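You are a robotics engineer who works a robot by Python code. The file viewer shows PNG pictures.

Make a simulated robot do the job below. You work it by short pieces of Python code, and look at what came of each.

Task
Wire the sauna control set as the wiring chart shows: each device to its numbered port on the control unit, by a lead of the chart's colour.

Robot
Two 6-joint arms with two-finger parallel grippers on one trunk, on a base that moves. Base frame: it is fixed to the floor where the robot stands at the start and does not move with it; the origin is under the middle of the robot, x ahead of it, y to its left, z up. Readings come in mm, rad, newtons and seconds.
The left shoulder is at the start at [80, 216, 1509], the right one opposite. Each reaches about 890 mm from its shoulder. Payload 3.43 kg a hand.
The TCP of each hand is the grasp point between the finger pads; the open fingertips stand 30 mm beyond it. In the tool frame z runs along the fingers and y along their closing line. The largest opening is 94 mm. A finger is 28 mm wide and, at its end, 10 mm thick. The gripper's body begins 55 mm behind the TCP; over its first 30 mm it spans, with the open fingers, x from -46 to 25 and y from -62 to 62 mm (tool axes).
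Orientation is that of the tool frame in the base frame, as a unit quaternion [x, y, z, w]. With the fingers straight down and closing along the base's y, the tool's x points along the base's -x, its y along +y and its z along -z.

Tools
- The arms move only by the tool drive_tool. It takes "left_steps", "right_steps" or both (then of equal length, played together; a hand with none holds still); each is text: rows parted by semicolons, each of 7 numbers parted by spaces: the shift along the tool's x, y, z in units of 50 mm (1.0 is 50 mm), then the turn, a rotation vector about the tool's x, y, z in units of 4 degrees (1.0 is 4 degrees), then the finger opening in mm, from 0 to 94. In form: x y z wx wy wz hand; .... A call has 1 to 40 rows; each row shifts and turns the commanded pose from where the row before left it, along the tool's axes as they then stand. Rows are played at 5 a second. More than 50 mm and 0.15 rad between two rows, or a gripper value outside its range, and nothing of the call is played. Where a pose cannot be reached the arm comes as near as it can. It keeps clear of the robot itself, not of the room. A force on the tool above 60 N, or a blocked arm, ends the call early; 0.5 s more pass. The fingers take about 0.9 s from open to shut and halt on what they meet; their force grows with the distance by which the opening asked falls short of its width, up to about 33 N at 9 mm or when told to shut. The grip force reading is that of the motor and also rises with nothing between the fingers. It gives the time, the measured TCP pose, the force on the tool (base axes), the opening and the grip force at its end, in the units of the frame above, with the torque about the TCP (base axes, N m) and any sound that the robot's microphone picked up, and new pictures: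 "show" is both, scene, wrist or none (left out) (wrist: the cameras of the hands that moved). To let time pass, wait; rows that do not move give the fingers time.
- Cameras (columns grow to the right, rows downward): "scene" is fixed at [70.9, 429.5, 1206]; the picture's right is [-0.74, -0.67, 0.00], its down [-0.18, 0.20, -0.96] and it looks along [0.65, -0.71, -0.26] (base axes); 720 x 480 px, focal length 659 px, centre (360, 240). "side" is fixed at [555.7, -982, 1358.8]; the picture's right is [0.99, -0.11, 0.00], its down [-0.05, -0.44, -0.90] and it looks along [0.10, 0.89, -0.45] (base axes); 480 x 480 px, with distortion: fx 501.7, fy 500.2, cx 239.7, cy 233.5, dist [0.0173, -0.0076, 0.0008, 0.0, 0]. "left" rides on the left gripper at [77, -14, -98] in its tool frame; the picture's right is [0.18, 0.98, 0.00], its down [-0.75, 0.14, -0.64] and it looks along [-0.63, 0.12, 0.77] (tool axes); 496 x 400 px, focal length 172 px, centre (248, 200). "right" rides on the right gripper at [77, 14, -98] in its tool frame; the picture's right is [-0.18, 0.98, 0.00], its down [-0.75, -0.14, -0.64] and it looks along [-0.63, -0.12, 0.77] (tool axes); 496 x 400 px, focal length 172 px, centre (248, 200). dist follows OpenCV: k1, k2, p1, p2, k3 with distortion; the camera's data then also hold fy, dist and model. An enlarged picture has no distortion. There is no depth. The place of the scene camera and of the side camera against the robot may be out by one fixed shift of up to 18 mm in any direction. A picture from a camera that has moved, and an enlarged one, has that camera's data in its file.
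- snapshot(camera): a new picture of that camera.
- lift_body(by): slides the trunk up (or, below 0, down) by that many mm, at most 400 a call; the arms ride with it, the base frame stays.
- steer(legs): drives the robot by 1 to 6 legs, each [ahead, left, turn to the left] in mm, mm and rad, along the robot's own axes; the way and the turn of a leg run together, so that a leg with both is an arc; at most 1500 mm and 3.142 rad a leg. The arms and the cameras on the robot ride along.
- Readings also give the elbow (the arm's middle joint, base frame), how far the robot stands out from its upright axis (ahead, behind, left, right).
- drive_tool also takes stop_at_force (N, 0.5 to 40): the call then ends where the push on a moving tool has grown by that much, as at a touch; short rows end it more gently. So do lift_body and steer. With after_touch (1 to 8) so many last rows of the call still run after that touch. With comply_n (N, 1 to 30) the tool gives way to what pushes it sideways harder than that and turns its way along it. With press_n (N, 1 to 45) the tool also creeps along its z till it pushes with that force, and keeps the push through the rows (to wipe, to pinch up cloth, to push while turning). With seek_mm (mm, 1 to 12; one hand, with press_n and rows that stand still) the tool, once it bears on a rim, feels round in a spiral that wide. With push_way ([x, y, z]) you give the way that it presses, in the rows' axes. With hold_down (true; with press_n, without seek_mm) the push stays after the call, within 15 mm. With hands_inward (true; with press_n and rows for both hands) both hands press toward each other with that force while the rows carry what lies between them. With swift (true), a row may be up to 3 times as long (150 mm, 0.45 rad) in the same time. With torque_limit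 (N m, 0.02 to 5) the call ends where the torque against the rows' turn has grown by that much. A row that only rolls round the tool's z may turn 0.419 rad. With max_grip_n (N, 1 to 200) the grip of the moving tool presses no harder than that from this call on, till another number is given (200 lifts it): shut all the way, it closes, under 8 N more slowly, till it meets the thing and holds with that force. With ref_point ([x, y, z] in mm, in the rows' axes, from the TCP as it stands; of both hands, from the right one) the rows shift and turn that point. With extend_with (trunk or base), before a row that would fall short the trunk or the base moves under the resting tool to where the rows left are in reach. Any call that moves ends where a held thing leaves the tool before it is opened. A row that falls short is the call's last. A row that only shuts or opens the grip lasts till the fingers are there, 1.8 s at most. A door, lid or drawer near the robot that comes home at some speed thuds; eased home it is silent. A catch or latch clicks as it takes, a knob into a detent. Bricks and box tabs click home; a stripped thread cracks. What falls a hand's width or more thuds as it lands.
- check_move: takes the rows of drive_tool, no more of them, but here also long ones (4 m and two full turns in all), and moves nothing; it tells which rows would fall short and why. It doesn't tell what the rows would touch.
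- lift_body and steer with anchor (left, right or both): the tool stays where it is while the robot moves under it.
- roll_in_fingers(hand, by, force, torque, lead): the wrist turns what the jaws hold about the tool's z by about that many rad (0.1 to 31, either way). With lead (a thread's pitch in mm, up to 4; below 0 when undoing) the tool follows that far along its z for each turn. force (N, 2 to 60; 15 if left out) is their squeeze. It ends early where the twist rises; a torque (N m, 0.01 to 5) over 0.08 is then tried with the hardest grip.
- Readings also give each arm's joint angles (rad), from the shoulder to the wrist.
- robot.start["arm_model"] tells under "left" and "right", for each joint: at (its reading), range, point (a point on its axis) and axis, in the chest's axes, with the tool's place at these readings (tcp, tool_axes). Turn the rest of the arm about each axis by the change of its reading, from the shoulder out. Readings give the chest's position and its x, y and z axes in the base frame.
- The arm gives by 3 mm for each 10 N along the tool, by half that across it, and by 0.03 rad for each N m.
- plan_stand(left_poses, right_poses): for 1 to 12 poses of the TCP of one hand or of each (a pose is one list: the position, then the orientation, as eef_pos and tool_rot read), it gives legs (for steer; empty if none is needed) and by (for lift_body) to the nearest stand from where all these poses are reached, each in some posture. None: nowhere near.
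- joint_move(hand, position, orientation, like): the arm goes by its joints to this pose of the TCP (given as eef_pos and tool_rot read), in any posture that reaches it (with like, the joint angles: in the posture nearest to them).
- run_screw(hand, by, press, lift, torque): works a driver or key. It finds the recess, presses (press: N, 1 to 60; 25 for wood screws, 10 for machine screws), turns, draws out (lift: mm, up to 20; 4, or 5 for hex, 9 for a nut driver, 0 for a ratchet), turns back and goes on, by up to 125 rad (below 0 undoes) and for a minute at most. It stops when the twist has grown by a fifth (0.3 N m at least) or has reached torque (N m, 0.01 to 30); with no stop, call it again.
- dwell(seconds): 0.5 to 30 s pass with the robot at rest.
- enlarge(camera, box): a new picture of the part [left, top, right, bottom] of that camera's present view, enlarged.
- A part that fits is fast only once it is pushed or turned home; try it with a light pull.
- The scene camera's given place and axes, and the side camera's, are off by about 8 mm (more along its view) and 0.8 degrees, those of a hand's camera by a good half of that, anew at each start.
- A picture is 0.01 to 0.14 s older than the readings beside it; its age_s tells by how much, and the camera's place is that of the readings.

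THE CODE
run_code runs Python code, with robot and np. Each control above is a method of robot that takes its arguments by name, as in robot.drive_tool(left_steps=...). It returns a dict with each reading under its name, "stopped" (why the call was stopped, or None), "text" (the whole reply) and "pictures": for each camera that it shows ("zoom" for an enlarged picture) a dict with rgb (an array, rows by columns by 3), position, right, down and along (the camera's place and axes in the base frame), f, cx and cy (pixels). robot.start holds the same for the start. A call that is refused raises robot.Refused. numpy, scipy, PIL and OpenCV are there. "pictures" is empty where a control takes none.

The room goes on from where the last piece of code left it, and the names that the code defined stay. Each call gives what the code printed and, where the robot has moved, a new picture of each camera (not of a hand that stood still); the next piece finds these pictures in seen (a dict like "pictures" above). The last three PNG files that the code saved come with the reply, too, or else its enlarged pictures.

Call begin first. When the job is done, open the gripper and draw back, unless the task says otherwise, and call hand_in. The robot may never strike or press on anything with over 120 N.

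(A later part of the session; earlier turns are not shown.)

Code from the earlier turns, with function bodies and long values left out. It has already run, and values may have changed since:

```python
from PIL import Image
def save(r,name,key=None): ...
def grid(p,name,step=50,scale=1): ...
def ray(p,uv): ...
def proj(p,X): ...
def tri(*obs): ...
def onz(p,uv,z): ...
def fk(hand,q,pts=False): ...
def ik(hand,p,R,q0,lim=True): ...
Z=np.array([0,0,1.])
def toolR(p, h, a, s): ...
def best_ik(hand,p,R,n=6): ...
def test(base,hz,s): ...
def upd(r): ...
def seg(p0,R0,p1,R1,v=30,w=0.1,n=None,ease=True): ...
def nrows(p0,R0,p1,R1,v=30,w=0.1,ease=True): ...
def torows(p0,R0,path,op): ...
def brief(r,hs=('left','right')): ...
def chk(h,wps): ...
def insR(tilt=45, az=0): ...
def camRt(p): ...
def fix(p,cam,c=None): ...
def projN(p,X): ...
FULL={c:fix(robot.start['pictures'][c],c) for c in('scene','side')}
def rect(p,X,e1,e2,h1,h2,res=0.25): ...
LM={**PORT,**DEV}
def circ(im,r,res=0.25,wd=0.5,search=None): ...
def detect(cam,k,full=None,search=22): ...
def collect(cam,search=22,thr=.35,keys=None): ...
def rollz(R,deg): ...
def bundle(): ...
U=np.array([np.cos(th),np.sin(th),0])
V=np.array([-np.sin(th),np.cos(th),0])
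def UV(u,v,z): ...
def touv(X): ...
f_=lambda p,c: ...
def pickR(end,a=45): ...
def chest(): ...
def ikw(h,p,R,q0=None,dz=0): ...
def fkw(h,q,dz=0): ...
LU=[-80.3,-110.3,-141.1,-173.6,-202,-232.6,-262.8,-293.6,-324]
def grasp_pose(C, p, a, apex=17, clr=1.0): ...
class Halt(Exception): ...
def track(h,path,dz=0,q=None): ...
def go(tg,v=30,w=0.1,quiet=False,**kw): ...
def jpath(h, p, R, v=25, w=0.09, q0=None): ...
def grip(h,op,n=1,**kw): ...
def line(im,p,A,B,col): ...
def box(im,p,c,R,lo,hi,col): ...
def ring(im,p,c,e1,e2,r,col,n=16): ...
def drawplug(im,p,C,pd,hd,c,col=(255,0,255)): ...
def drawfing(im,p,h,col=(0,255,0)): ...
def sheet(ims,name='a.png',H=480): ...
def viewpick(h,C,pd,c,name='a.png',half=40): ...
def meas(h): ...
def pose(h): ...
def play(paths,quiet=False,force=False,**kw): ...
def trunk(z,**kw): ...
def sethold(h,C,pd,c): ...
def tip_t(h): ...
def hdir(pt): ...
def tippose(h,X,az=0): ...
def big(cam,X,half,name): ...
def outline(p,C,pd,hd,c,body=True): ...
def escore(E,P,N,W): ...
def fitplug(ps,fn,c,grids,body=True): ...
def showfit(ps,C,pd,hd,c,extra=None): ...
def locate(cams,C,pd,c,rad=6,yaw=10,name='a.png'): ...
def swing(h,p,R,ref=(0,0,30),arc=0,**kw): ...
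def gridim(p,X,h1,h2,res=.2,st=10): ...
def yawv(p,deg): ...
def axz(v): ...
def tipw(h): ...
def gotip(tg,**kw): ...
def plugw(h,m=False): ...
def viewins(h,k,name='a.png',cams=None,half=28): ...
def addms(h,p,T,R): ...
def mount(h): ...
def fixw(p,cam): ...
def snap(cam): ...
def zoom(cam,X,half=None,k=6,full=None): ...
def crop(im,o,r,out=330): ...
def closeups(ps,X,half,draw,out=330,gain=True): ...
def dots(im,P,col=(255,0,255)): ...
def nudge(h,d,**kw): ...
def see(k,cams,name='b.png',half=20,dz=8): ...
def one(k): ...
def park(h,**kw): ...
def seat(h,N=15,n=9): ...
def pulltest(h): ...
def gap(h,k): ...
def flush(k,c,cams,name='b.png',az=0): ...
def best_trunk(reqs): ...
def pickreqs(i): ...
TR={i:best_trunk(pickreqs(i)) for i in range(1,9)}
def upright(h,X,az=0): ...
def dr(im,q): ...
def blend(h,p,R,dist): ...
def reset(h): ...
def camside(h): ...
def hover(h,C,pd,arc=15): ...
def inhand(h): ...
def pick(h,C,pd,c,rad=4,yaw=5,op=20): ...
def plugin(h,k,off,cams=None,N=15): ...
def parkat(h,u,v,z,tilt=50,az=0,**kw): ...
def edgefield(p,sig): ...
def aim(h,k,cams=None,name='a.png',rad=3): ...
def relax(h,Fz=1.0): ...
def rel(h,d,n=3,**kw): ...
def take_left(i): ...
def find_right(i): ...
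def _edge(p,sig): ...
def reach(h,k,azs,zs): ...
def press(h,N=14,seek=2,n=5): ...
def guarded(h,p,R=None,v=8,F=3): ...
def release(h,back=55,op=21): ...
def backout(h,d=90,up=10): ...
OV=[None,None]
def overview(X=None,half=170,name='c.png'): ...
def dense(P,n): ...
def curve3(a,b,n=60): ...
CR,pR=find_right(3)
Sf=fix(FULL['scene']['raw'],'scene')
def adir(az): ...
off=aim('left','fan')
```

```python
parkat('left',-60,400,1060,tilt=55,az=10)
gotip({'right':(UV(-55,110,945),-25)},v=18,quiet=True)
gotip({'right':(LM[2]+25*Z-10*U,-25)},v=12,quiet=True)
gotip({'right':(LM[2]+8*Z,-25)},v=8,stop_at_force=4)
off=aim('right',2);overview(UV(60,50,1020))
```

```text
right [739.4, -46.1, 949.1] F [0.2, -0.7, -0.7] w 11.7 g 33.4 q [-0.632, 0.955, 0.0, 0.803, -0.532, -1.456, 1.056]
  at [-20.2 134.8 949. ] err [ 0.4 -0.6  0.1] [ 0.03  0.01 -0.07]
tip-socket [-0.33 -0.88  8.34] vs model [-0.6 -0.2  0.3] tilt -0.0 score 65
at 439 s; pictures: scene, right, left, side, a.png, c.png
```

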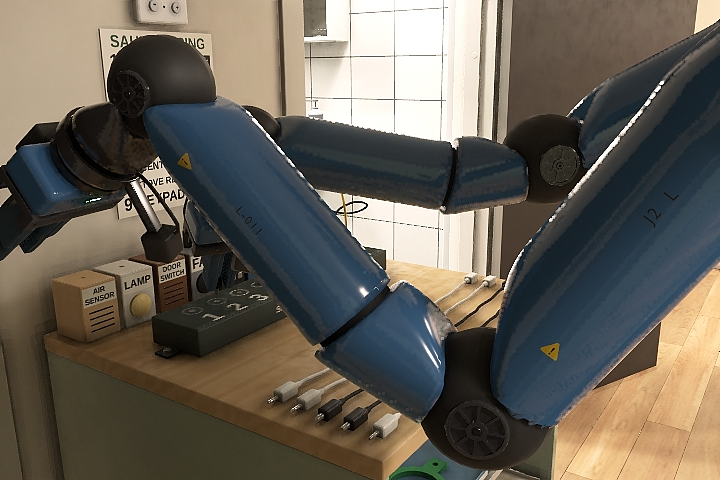

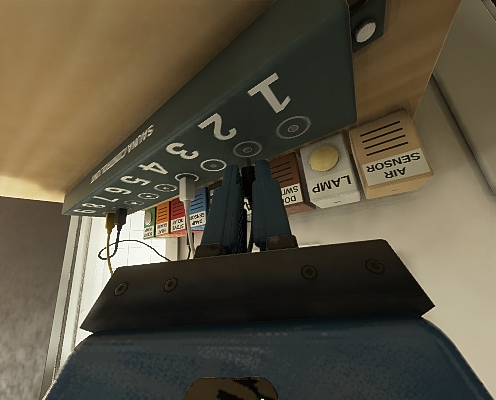

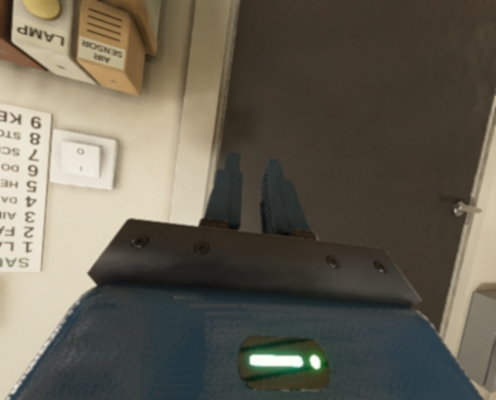

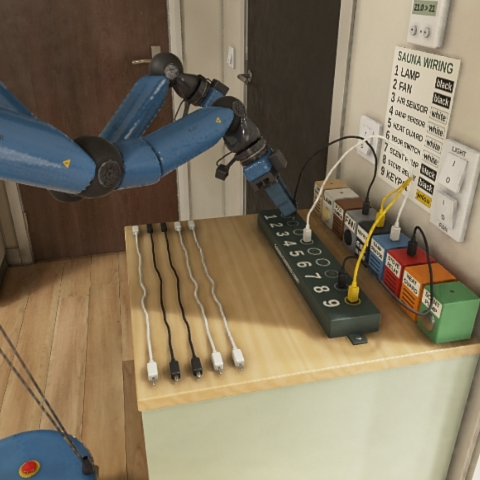

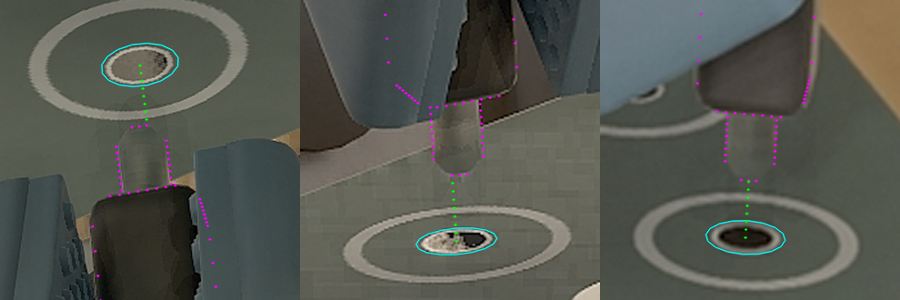

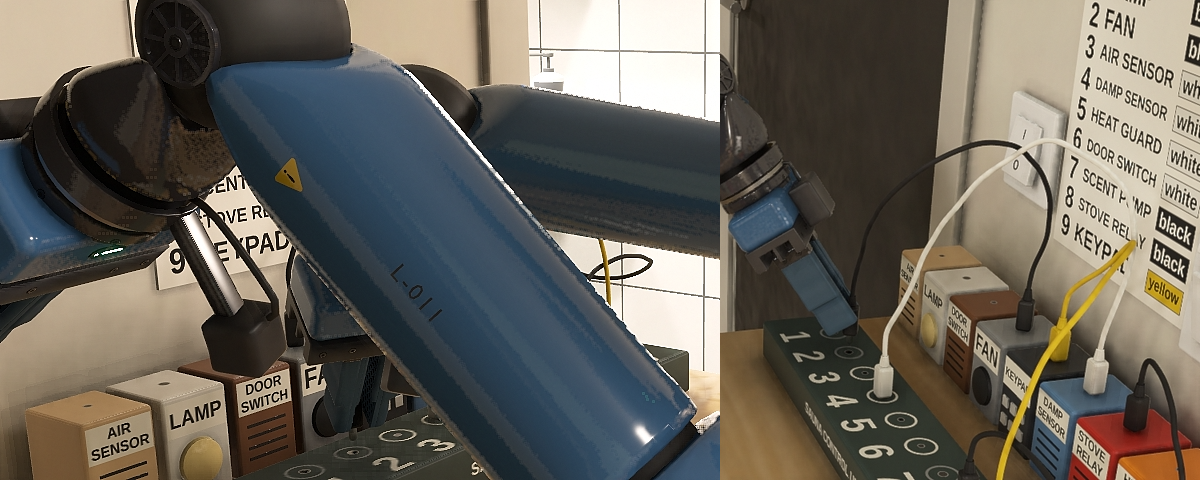

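```python
plugin('right',2,off)
release('right');flush(2,'b',('right','scene','side'),az=-25)
T,R=pose('right');guarded('right',T-45*U-10*V,R,v=12)
trunk(1380,anchor='both')
parkat('right',-200,-260,1000);parkat('left',-190,215,980)
trunk(TR[4][1]);overview(UV(60,30,1010))
```

```text
tip-socket [0.23 0.8  4.8 ] vs model [-0.4  0.3 -0.8] tilt 0.0 score 66
['the right tool went since the first touch: [-0.4, 0.4, -6.2]', 'heard: snap', 'stopped in row 5 (right hand): it sank and bears again, or is held from two sides; the commanded pose is now the measured one']
 moved [ -0.9  -0.4 -15.1] rot [-0.6 -0.7 -0.1] F [-1.3, -2.3, 0.0]
 seat [-0.3  0.6 -0.3] [-3.6, -4.0, 14.5]
depth 10.6 of 9.5
 F [1.9, 0.3, 2.0] F [-0.8, -0.5, -1.3] F [-1.5, -0.7, -4.0]depth after pull 10.5
 F [-1.9, 1.5, -1.7]right [737.1, -45.4, 929.8] F [-1.6, 0.6, 0.1] w 20.9 g 0.1 q [-0.637, 0.939, 0.0, 0.77, -0.55, -1.405, 1.087]
trunk 1381.1 [ -59.  400. 1058.] [-96. 138. 974.]
trunk 1459.6 [-190.  214. 1060.] [-200. -259. 1083.]
at 473 s; pictures: scene, right, left, side, a.png, b.png, c.png
```

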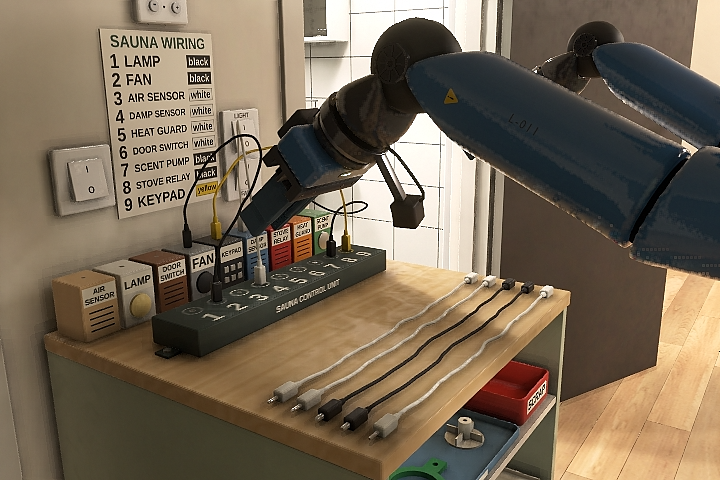

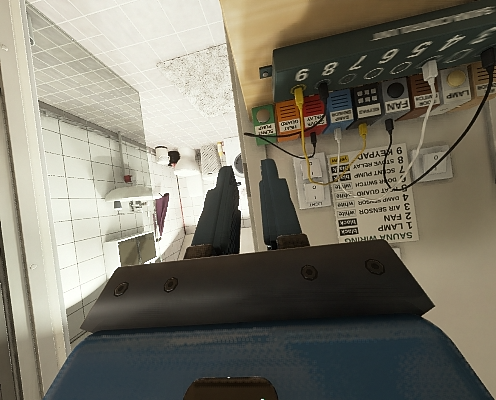

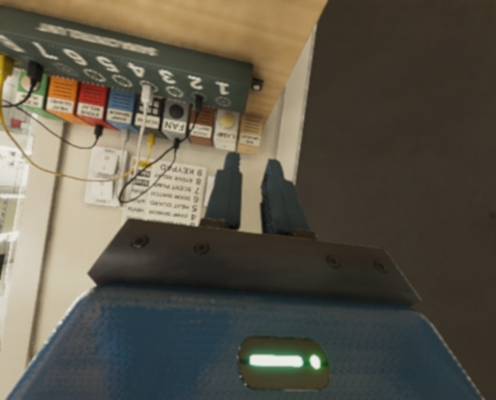

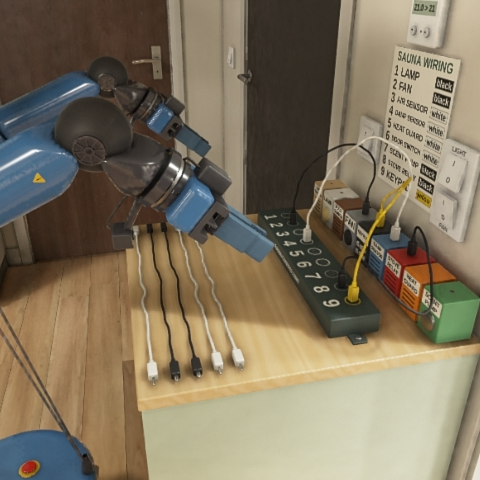

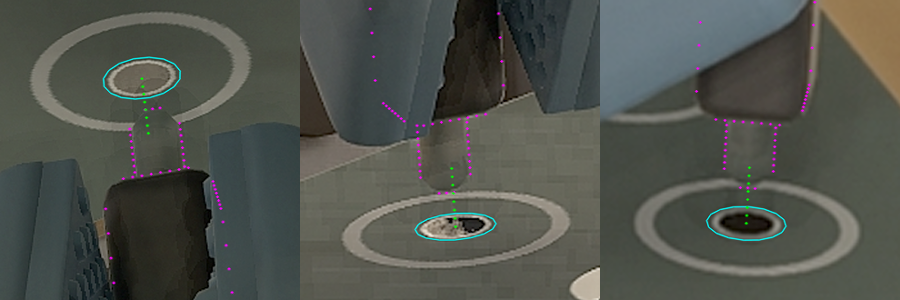

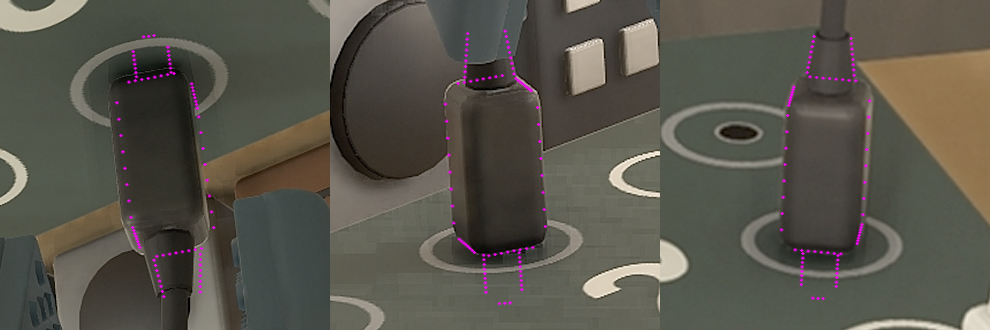

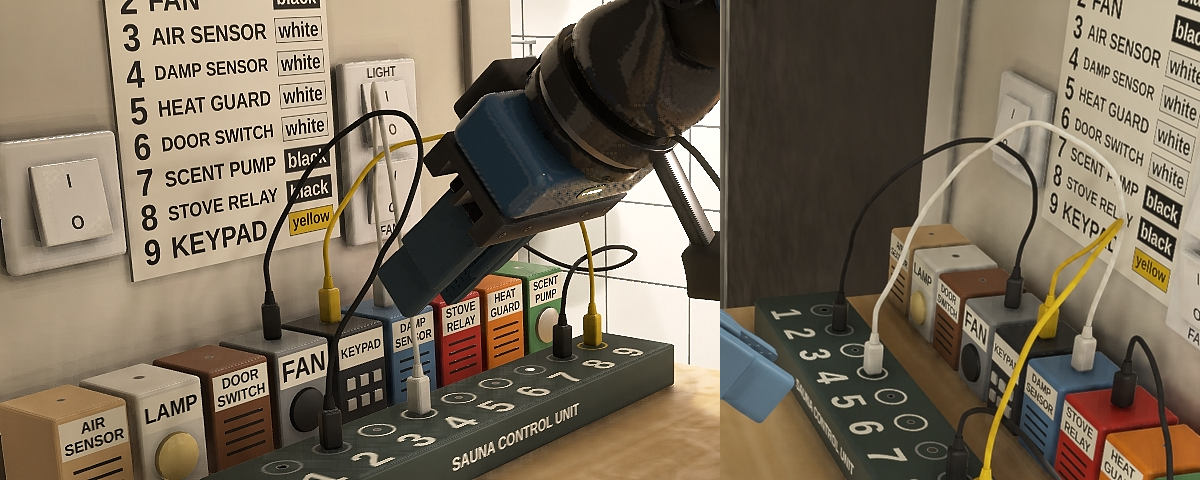

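```python
take_left(4)
upright('left',UV(LU[4],163,922))
CR,pR=find_right(4)
```

```text
plug [-203.   227.3  866.3] yaw 0.6 score 43
plug [-202.2  227.3  866.3] yaw 0.8 score 35
down [-0.4 -0.4  0.3] [-0.3, 0.4, -0.1]
left [549.7, -0.1, 889.3] F [0.0, 0.4, 1.0] w 12.0 g 33.5 q [-0.433, 0.478, 0.0, 0.733, -0.838, -1.693, -1.021]
in hand: shift [ 0.1 -0.2] score 26 finger clearance 3.5
left [533.4, -44.3, 973.2] F [1.1, 0.0, 0.6] w 12.0 g 33.0 q [-0.255, -0.127, 0.0, 1.957, -0.154, -1.237, 0.253]
  at [-223.9  163.3  973. ] err [0.8 0.4 0.9] [ 0.23 -0.09 -0.13]
plug [-197.6 -218.2  865.5] yaw -4.7 score 44
at 499 s; pictures: scene, right, left, side, b.png, a.png
```

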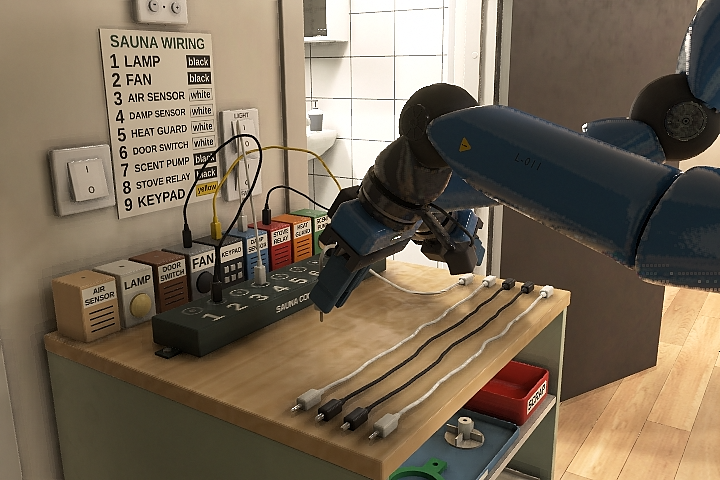

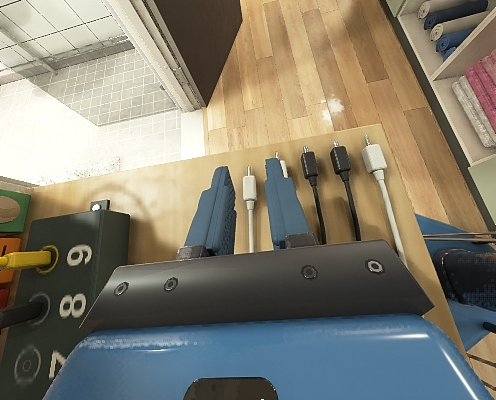

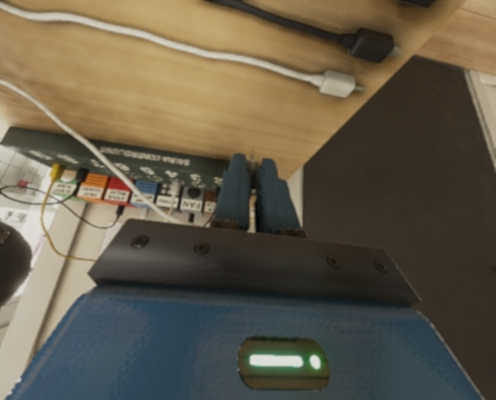

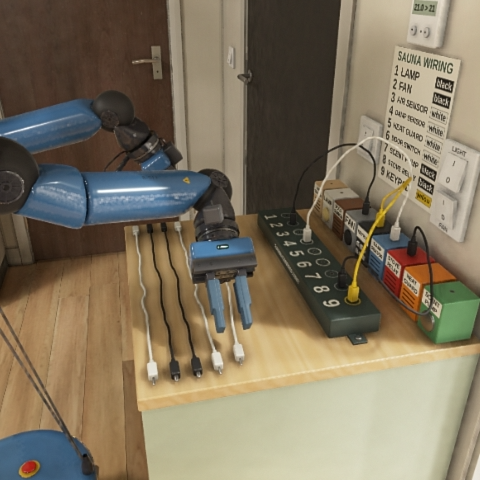

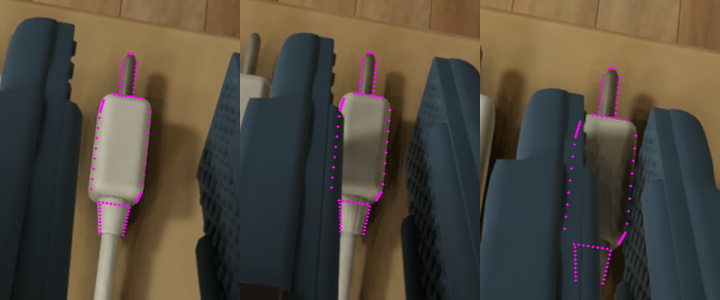

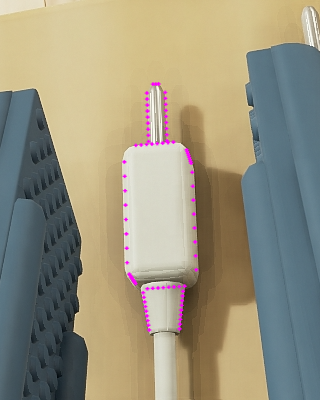

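```python
pick('right',CR,pR,'w',rad=2,yaw=0);Image.open('a.png').save('b.png')
upright('right',UV(-170,-120,945))
gotip({'left':(UV(-20,200,1015),-25),'right':(UV(-60,-50,1005),0)},quiet=True)
trunk(1340,anchor='both')
gotip({'left':(LM['door']+65*Z-30*adir(-25),-25),'right':(UV(-50,-30,995),0)},v=15,quiet=True)
trunk(1295,anchor='both')
gotip({'left':(LM['door']+8*Z,-25)},v=8,stop_at_force=4)
off=aim('left','door');overview(UV(60,50,1020))
```

```text
plug [-197.5 -218.3  865.5] yaw -4.7 score 44
plug [-197.  -217.4  865.5] yaw -4.6 score 32
down [-0.9 -0.3  0.1] [0.6, 0.5, 0.0]
right [608.1, -395.6, 889.3] F [0.6, -1.2, 1.0] w 11.9 g 32.7 q [-0.346, 0.496, 0.0, 0.695, -0.85, -1.674, -1.014]
in hand: shift [ 0.  -0.1] score 22 finger clearance 3.5
right [602.1, -320.9, 995.9] F [-0.2, -1.0, -0.1] w 11.8 g 32.7 q [-0.215, -0.031, 0.0, 1.934, -0.129, -1.309, 0.213]
  at [-192.7 -120.   995.8] err [0.  0.  0.7] [0.06 0.2  0.02]
trunk 1341.8 [ -41.  209. 1064.] [ -83.  -52. 1054.]
trunk 1295.1 [  79.  138. 1050.] [ -71.  -29. 1046.]
left [866.0, -37.6, 993.3] F [0.3, -0.6, -0.9] w 12.0 g 33.0 q [-0.103, 1.002, 0.0, 0.777, 0.204, -1.203, -0.351]
  at [106.8 125.4 992.9] err [ 0.  -0.   0.5] [0.01 0.02 0.03]
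tip-socket [ 0.38 -1.25  7.33] vs model [ 0.4 -1.3 -1.1] tilt 1.5 score 110
at 524 s; pictures: scene, right, left, side, b.png, a.png, c.png
```

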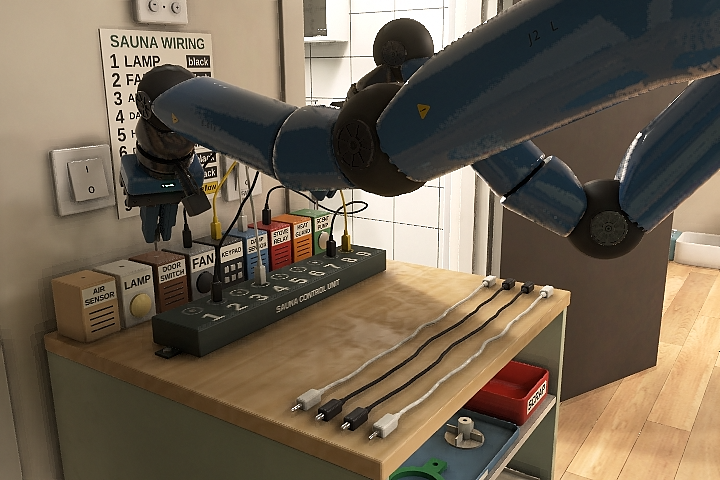

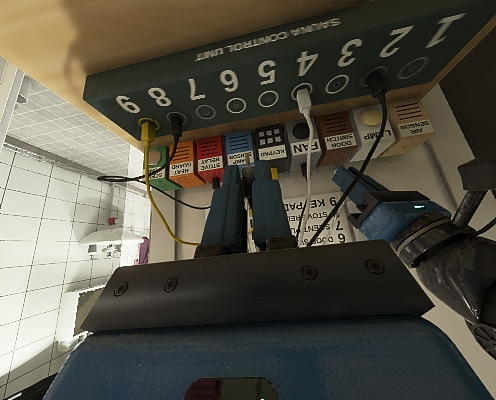

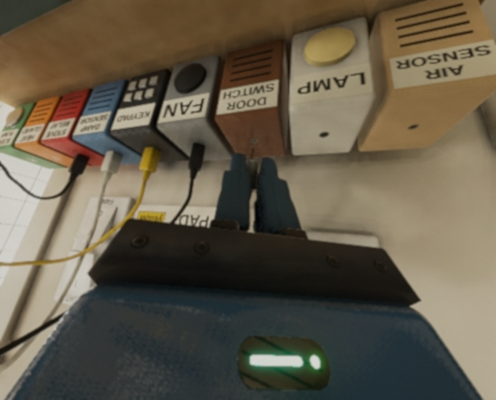

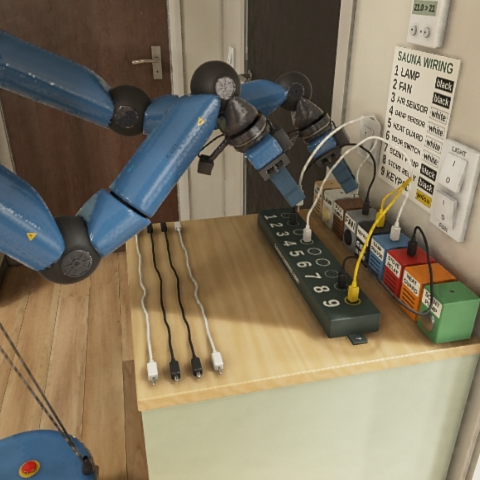

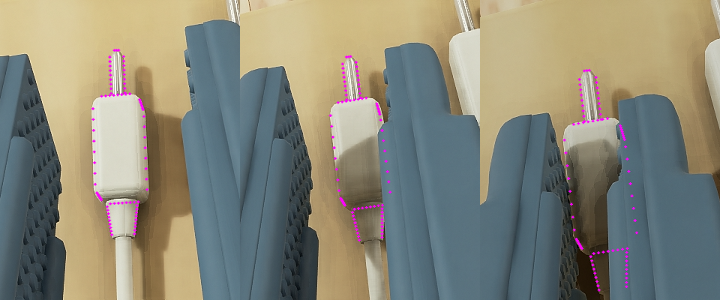

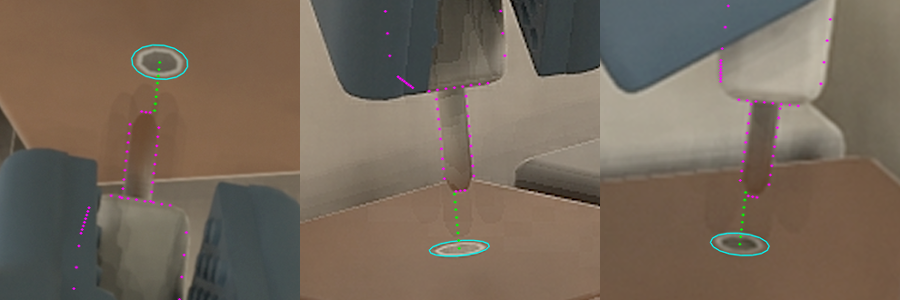

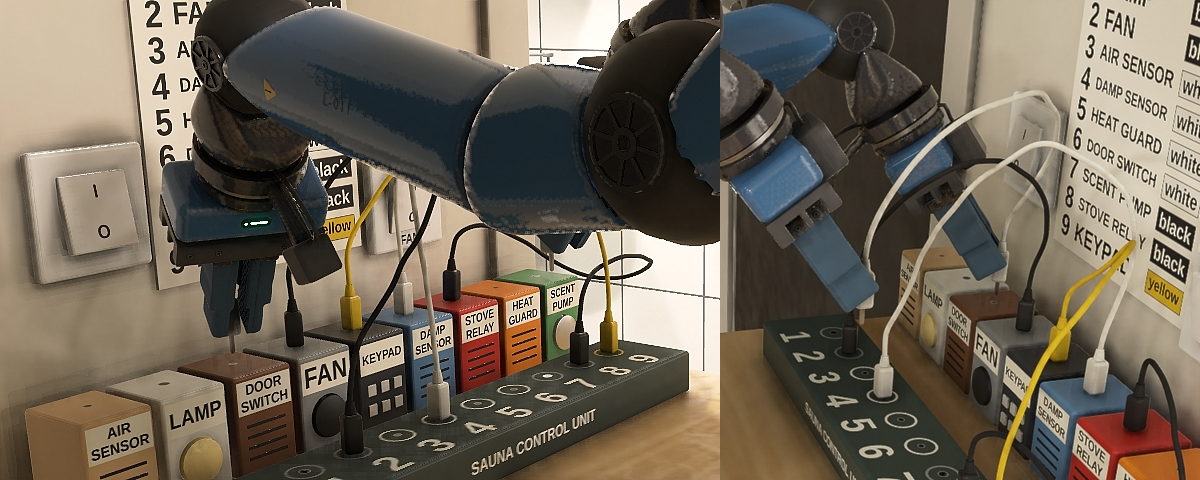

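```python
plugin('left','door',off)
release('left');flush('door','w',('left','scene','side'),az=-25)
backout('left',100,0);parkat('left',-120,260,1040)
gotip({'right':(LM[6]+30*Z-12*U,0)},v=10,stop_at_force=3,quiet=True)
gotip({'right':(LM[6]+8*Z,0)},v=8,stop_at_force=3)
off=aim('right',6);overview(UV(60,20,1010))
```

```text
tip-socket [-0.57  0.43  5.66] vs model [ 0.6 -0.8 -0.3] tilt 1.3 score 105
['the left tool went since the first touch: [-0.1, 0.3, -6.5]', 'heard: snap', 'stopped in row 5 (left hand): it sank and bears again, or is held from two sides; the commanded pose is now the measured one']
 moved [  0.4  -0.2 -20.1] rot [-0.2 -0.6 -0.6] F [-1.4, -1.6, 2.0]
 seat [-0.4  0.1 -0.3] [-6.1, -1.1, 15.5]
depth 14.8 of 14.0
 F [-1.7, -0.2, 4.1] F [-1.7, -1.0, -1.4] F [-1.3, -0.6, -3.3]depth after pull 14.4
 F [0.9, -0.6, -0.3]left [864.7, -36.3, 969.5] F [-0.4, -0.4, 0.2] w 20.7 g 0.1 q [-0.099, 0.981, 0.0, 0.747, 0.215, -1.148, -0.377]
right [759.4, -221.2, 954.1] F [0.9, -0.4, -0.5] w 11.8 g 32.6 q [-0.286, 0.555, 0.0, 1.499, -0.157, -1.463, 0.251]
  at [-23.  -42.1 953.6] err [-0.3 -0.2  0.4] [ 0.11 -0.    0.14]
tip-socket [-0.38 -0.41  7.8 ] vs model [-0.1 -0.4 -0.6] tilt 1.5 score 79
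at 551 s; pictures: scene, right, left, side, b.png, a.png, c.png
```

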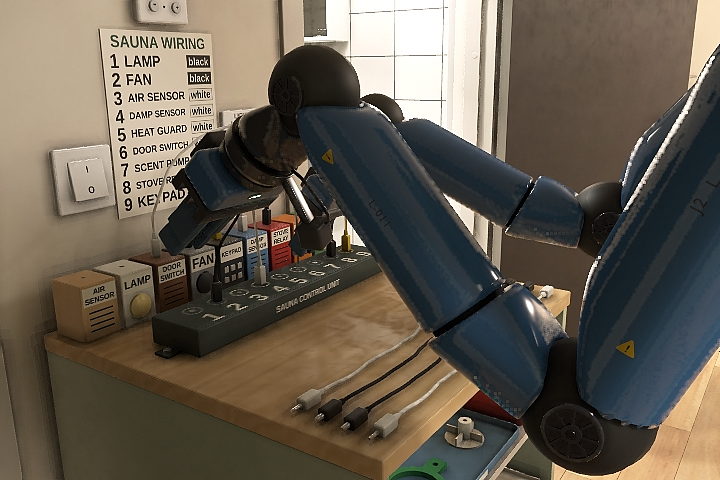

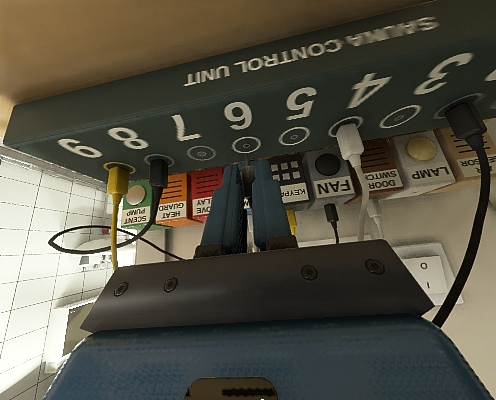

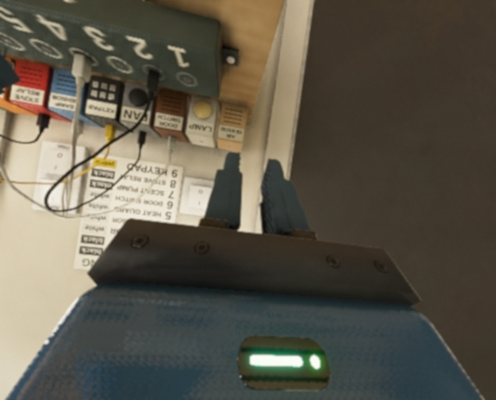

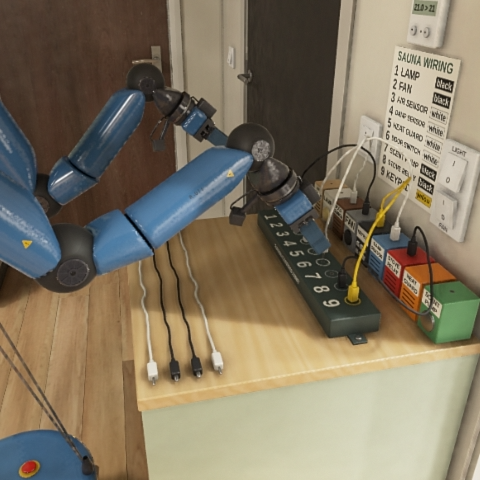

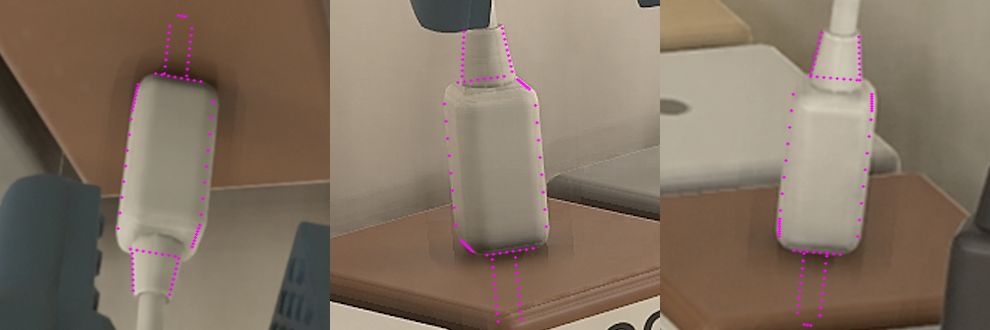

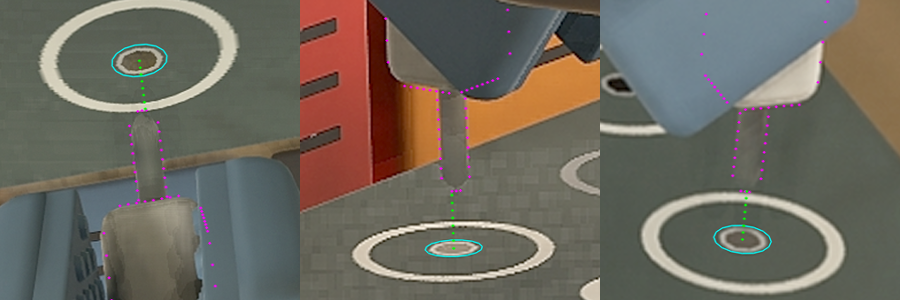

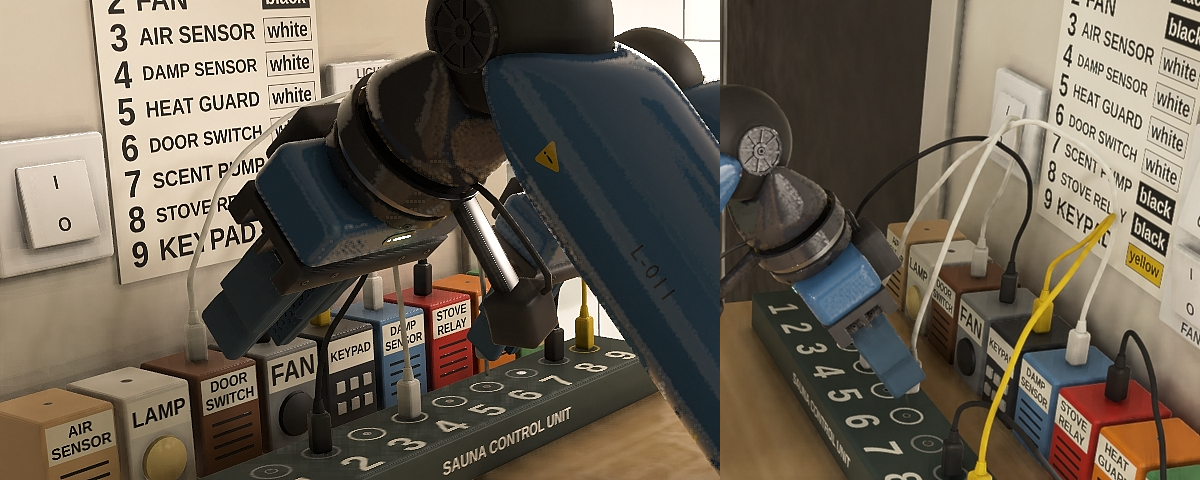

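```python
plugin('right',6,off)
release('right');flush(6,'w',('right','scene','side'))
backout('right',45,0)
trunk(1390,anchor='both')
parkat('right',-200,-260,980);parkat('left',-200,215,960)
trunk(TR[5][1]);overview(UV(60,-50,1000))
```

```text
['the right tool went since the first touch: [-0.2, 0.0, -6.5]', 'heard: snap', 'stopped in row 5 (right hand): it sank and bears again, or is held from two sides; the commanded pose is now the measured one']
 moved [  0.5  -0.6 -23.7] rot [-0.  -0.6  0.4] F [-3.5, -0.7, 3.2]
 seat [-0.5  0.8  1.5] [-3.5, -1.8, 14.6]
depth 14.4 of 14.0
 F [-0.8, -0.8, 3.4] F [-0.7, 2.8, -3.9]depth after pull 15.8
 F [0.6, -0.2, 2.4]right [760.0, -220.5, 929.1] F [0.3, -0.2, 0.5] w 20.9 g 0.0 q [-0.29, 0.525, 0.0, 1.466, -0.166, -1.388, 0.264]
trunk 1390.1 [-120.  260. 1039.] [-100.  -42.  974.]
trunk 1489.9 [-200.  214. 1060.] [-200. -260. 1080.]
at 576 s; pictures: scene, right, left, side, b.png, c.png
```

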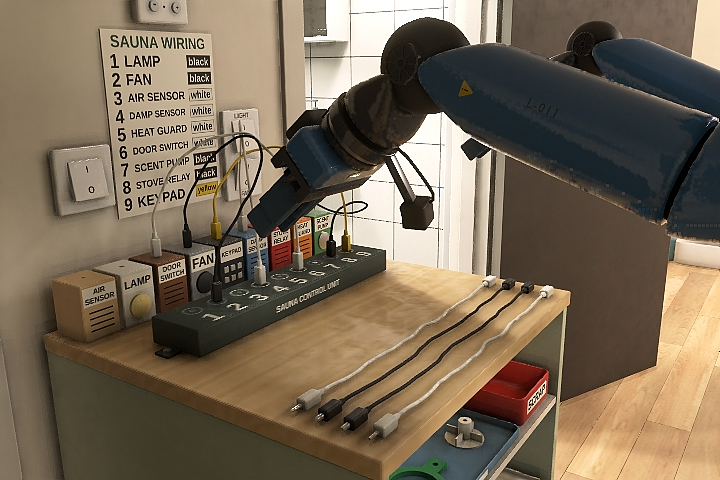

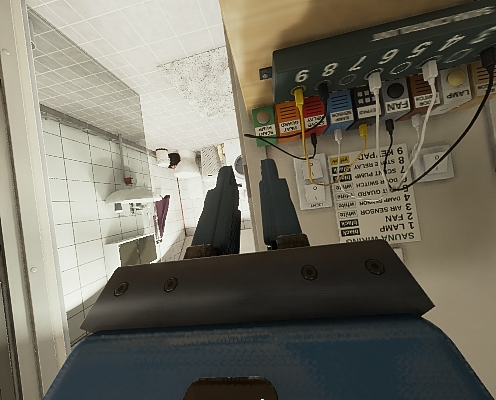

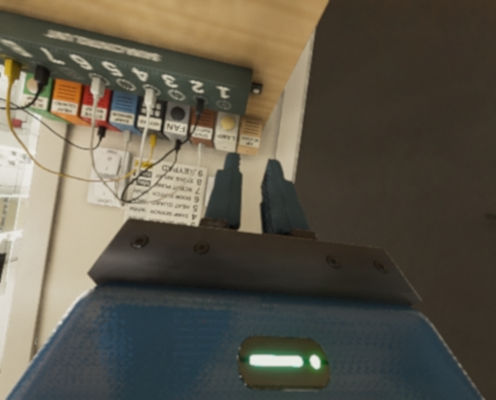

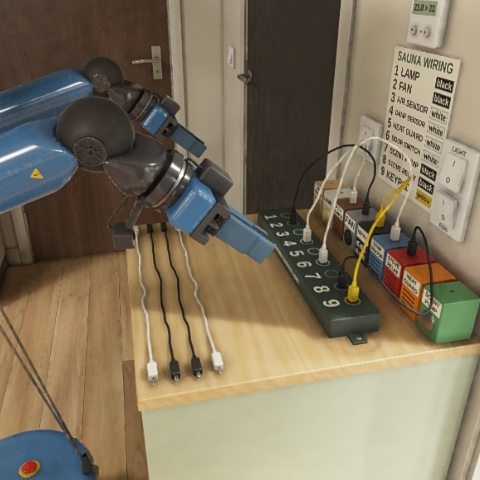

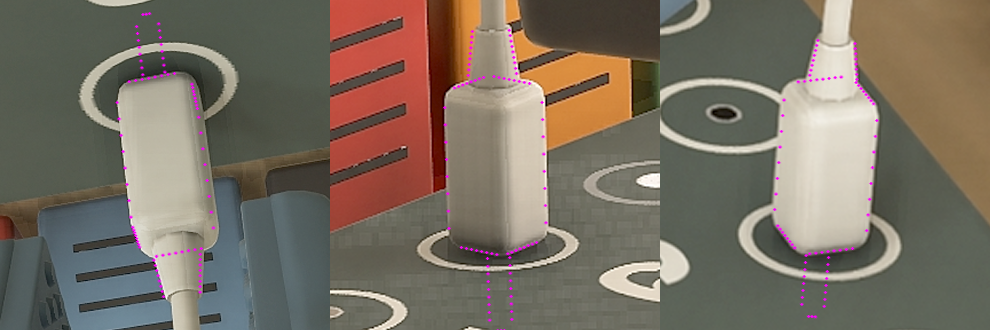

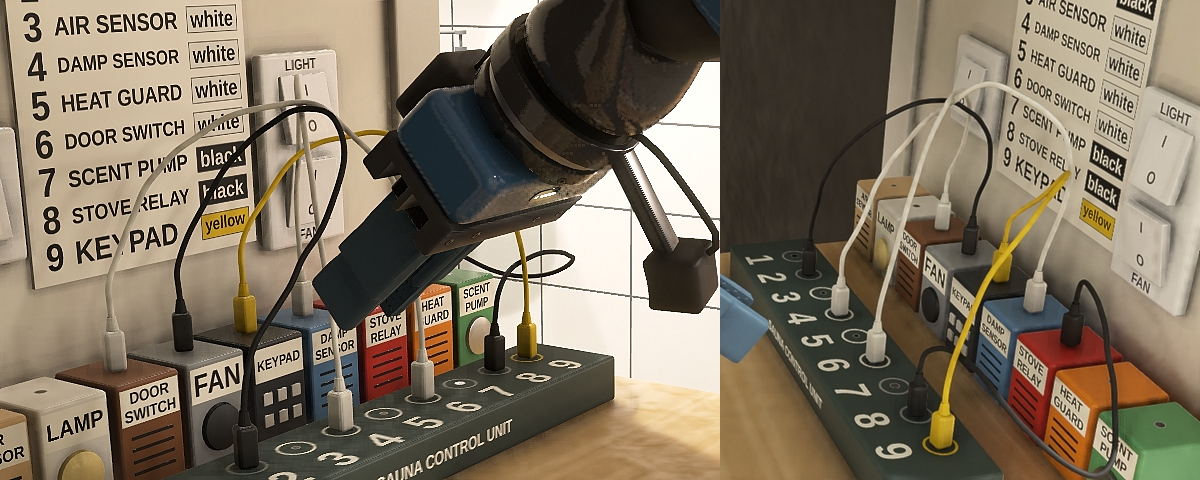

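```python
take_left(5)
upright('left',UV(LU[5],163,922))
CR,pR=find_right(5)
```

```text
plug [-233.   227.6  866.3] yaw 0.5 score 44
plug [-232.3  227.5  866.3] yaw 0.8 score 35
STOPPED: stopped in row 6 (left hand): the force on the tool changed by as much as was asked; the commanded pose now lies on the row's line, as far along as the tool got
left [520.0, -5.5, 888.5] F [0.0, -0.1, 0.4] w 19.6 g 0.0 q [-0.463, 0.44, 0.0, 0.686, -0.82, -1.656, -0.934]
  at [-231.8  203.6  888.5] err [ 0.4 -0.8  0.2] [ 0.   -0.25  0.07]
down [ 0.4 -0.8 -0.5] [0.0, -0.1, 0.4]
left [520.8, -6.3, 889.5] F [0.6, 0.4, 0.4] w 11.8 g 32.8 q [-0.463, 0.436, 0.0, 0.689, -0.82, -1.66, -0.934]
in hand: shift [0.7 0. ] score 24 finger clearance 4.1
left [501.9, -47.7, 971.6] F [0.6, 0.1, 0.3] w 11.8 g 33.1 q [-0.278, -0.218, 0.0, 1.944, -0.171, -1.14, 0.297]
  at [-255.3  164.   971.8] err [-0.2  1.  -0.9] [ 0.13  0.02 -0.16]
plug [-228.1 -216.7  865.5] yaw -4.2 score 45
at 602 s; pictures: scene, right, left, side, b.png, a.png
```

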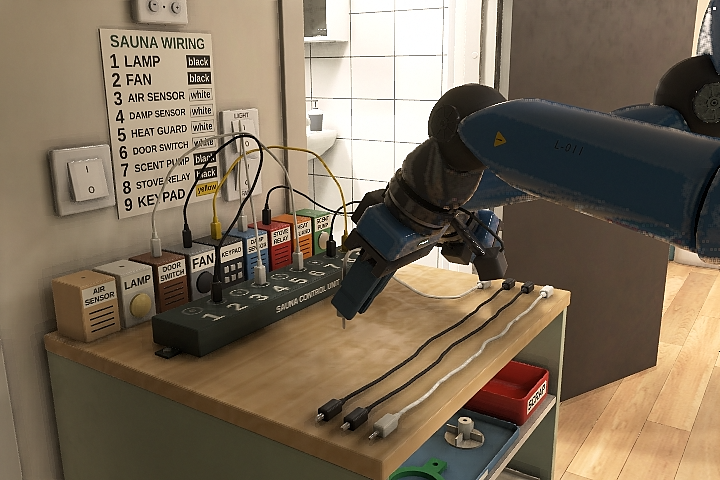

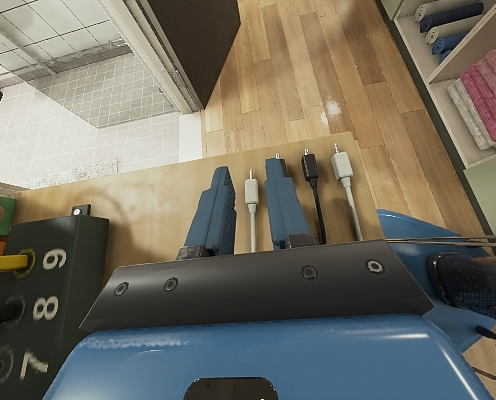

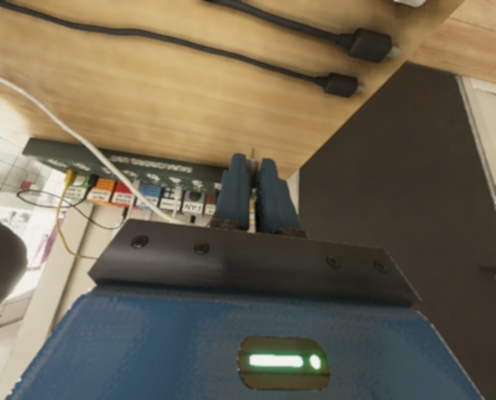

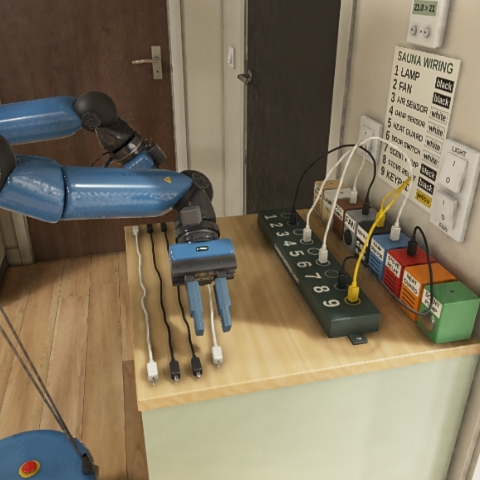

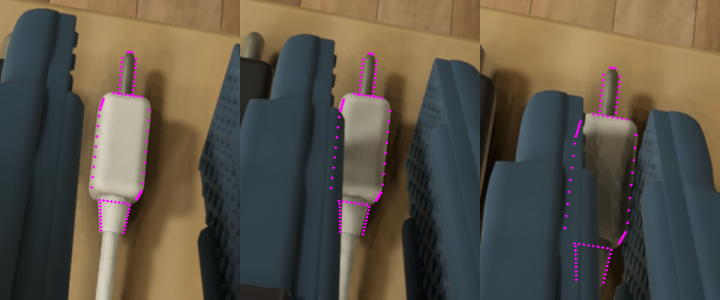

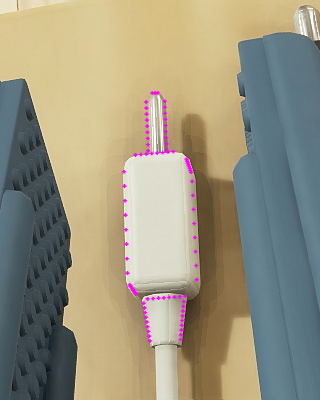

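```python
pick('right',CR,pR,'w',rad=2,yaw=0);Image.open('a.png').save('b.png')
upright('right',UV(-190,-120,945))
gotip({'left':(UV(-70,0,1015),0),'right':(UV(-30,-260,1020),30)},quiet=True)
trunk(1330,anchor='both')
gotip({'left':(UV(-50,-5,1020),0),'right':(UV(110,-205,1010),30)},v=15,quiet=True)
trunk(1290,anchor='both')
gotip({'right':(UV(142,-184,1000),30)},v=8,stop_at_force=3)
sheet([zoom(c,UV(120,-185,985),half=70)['rgb'] for c in('right','scene','side')],'c.png',400)
```

```text
plug [-228.1 -216.7  865.5] yaw -4.2 score 45
plug [-227.5 -215.9  865.5] yaw -5.0 score 32
STOPPED: stopped in row 6 (right hand): the force on the tool changed by as much as was asked; the commanded pose now lies on the row's line, as far along as the tool got
right [578.5, -397.2, 888.9] F [-1.2, -0.1, 1.5] w 19.6 g 0.2 q [-0.37, 0.436, 0.0, 0.691, -0.831, -1.646, -0.953]
  at [-226.3 -192.4  888.9] err [-0.7  0.4  1.4] [0.17 0.02 0.27]
down [-0.7  0.4  0.7] [-1.2, -0.1, 1.5]
right [579.0, -396.9, 888.9] F [0.7, 0.1, 0.4] w 11.8 g 33.3 q [-0.37, 0.436, 0.0, 0.688, -0.831, -1.646, -0.953]
in hand: shift [0.1 0.3] score 19 finger clearance 3.5
right [583.7, -323.1, 994.3] F [0.2, -0.1, -0.3] w 11.8 g 33.1 q [-0.23, -0.098, 0.0, 1.906, -0.143, -1.218, 0.244]
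  at [-211.4 -119.7  994.4] err [ 1.2  0.4 -0.7] [ 0.06  0.2  -0.28]
trunk 1329.3 [ -92.   -0. 1066.] [ -51. -272. 1072.]
trunk 1290.5 [ -73.   -5. 1072.] [  90. -216. 1061.]
right [923.2, -352.4, 1049.5] F [-0.8, -0.8, 0.1] w 11.7 g 32.6 q [0.094, 1.15, 0.0, 0.665, 0.344, -1.312, -0.62]
  at [ 121.8 -194.7 1049.8] err [-0.7  0.5 -0.3] [-0.17  0.05  0.01]
at 628 s; pictures: scene, right, left, side, a.png, b.png, c.png
```

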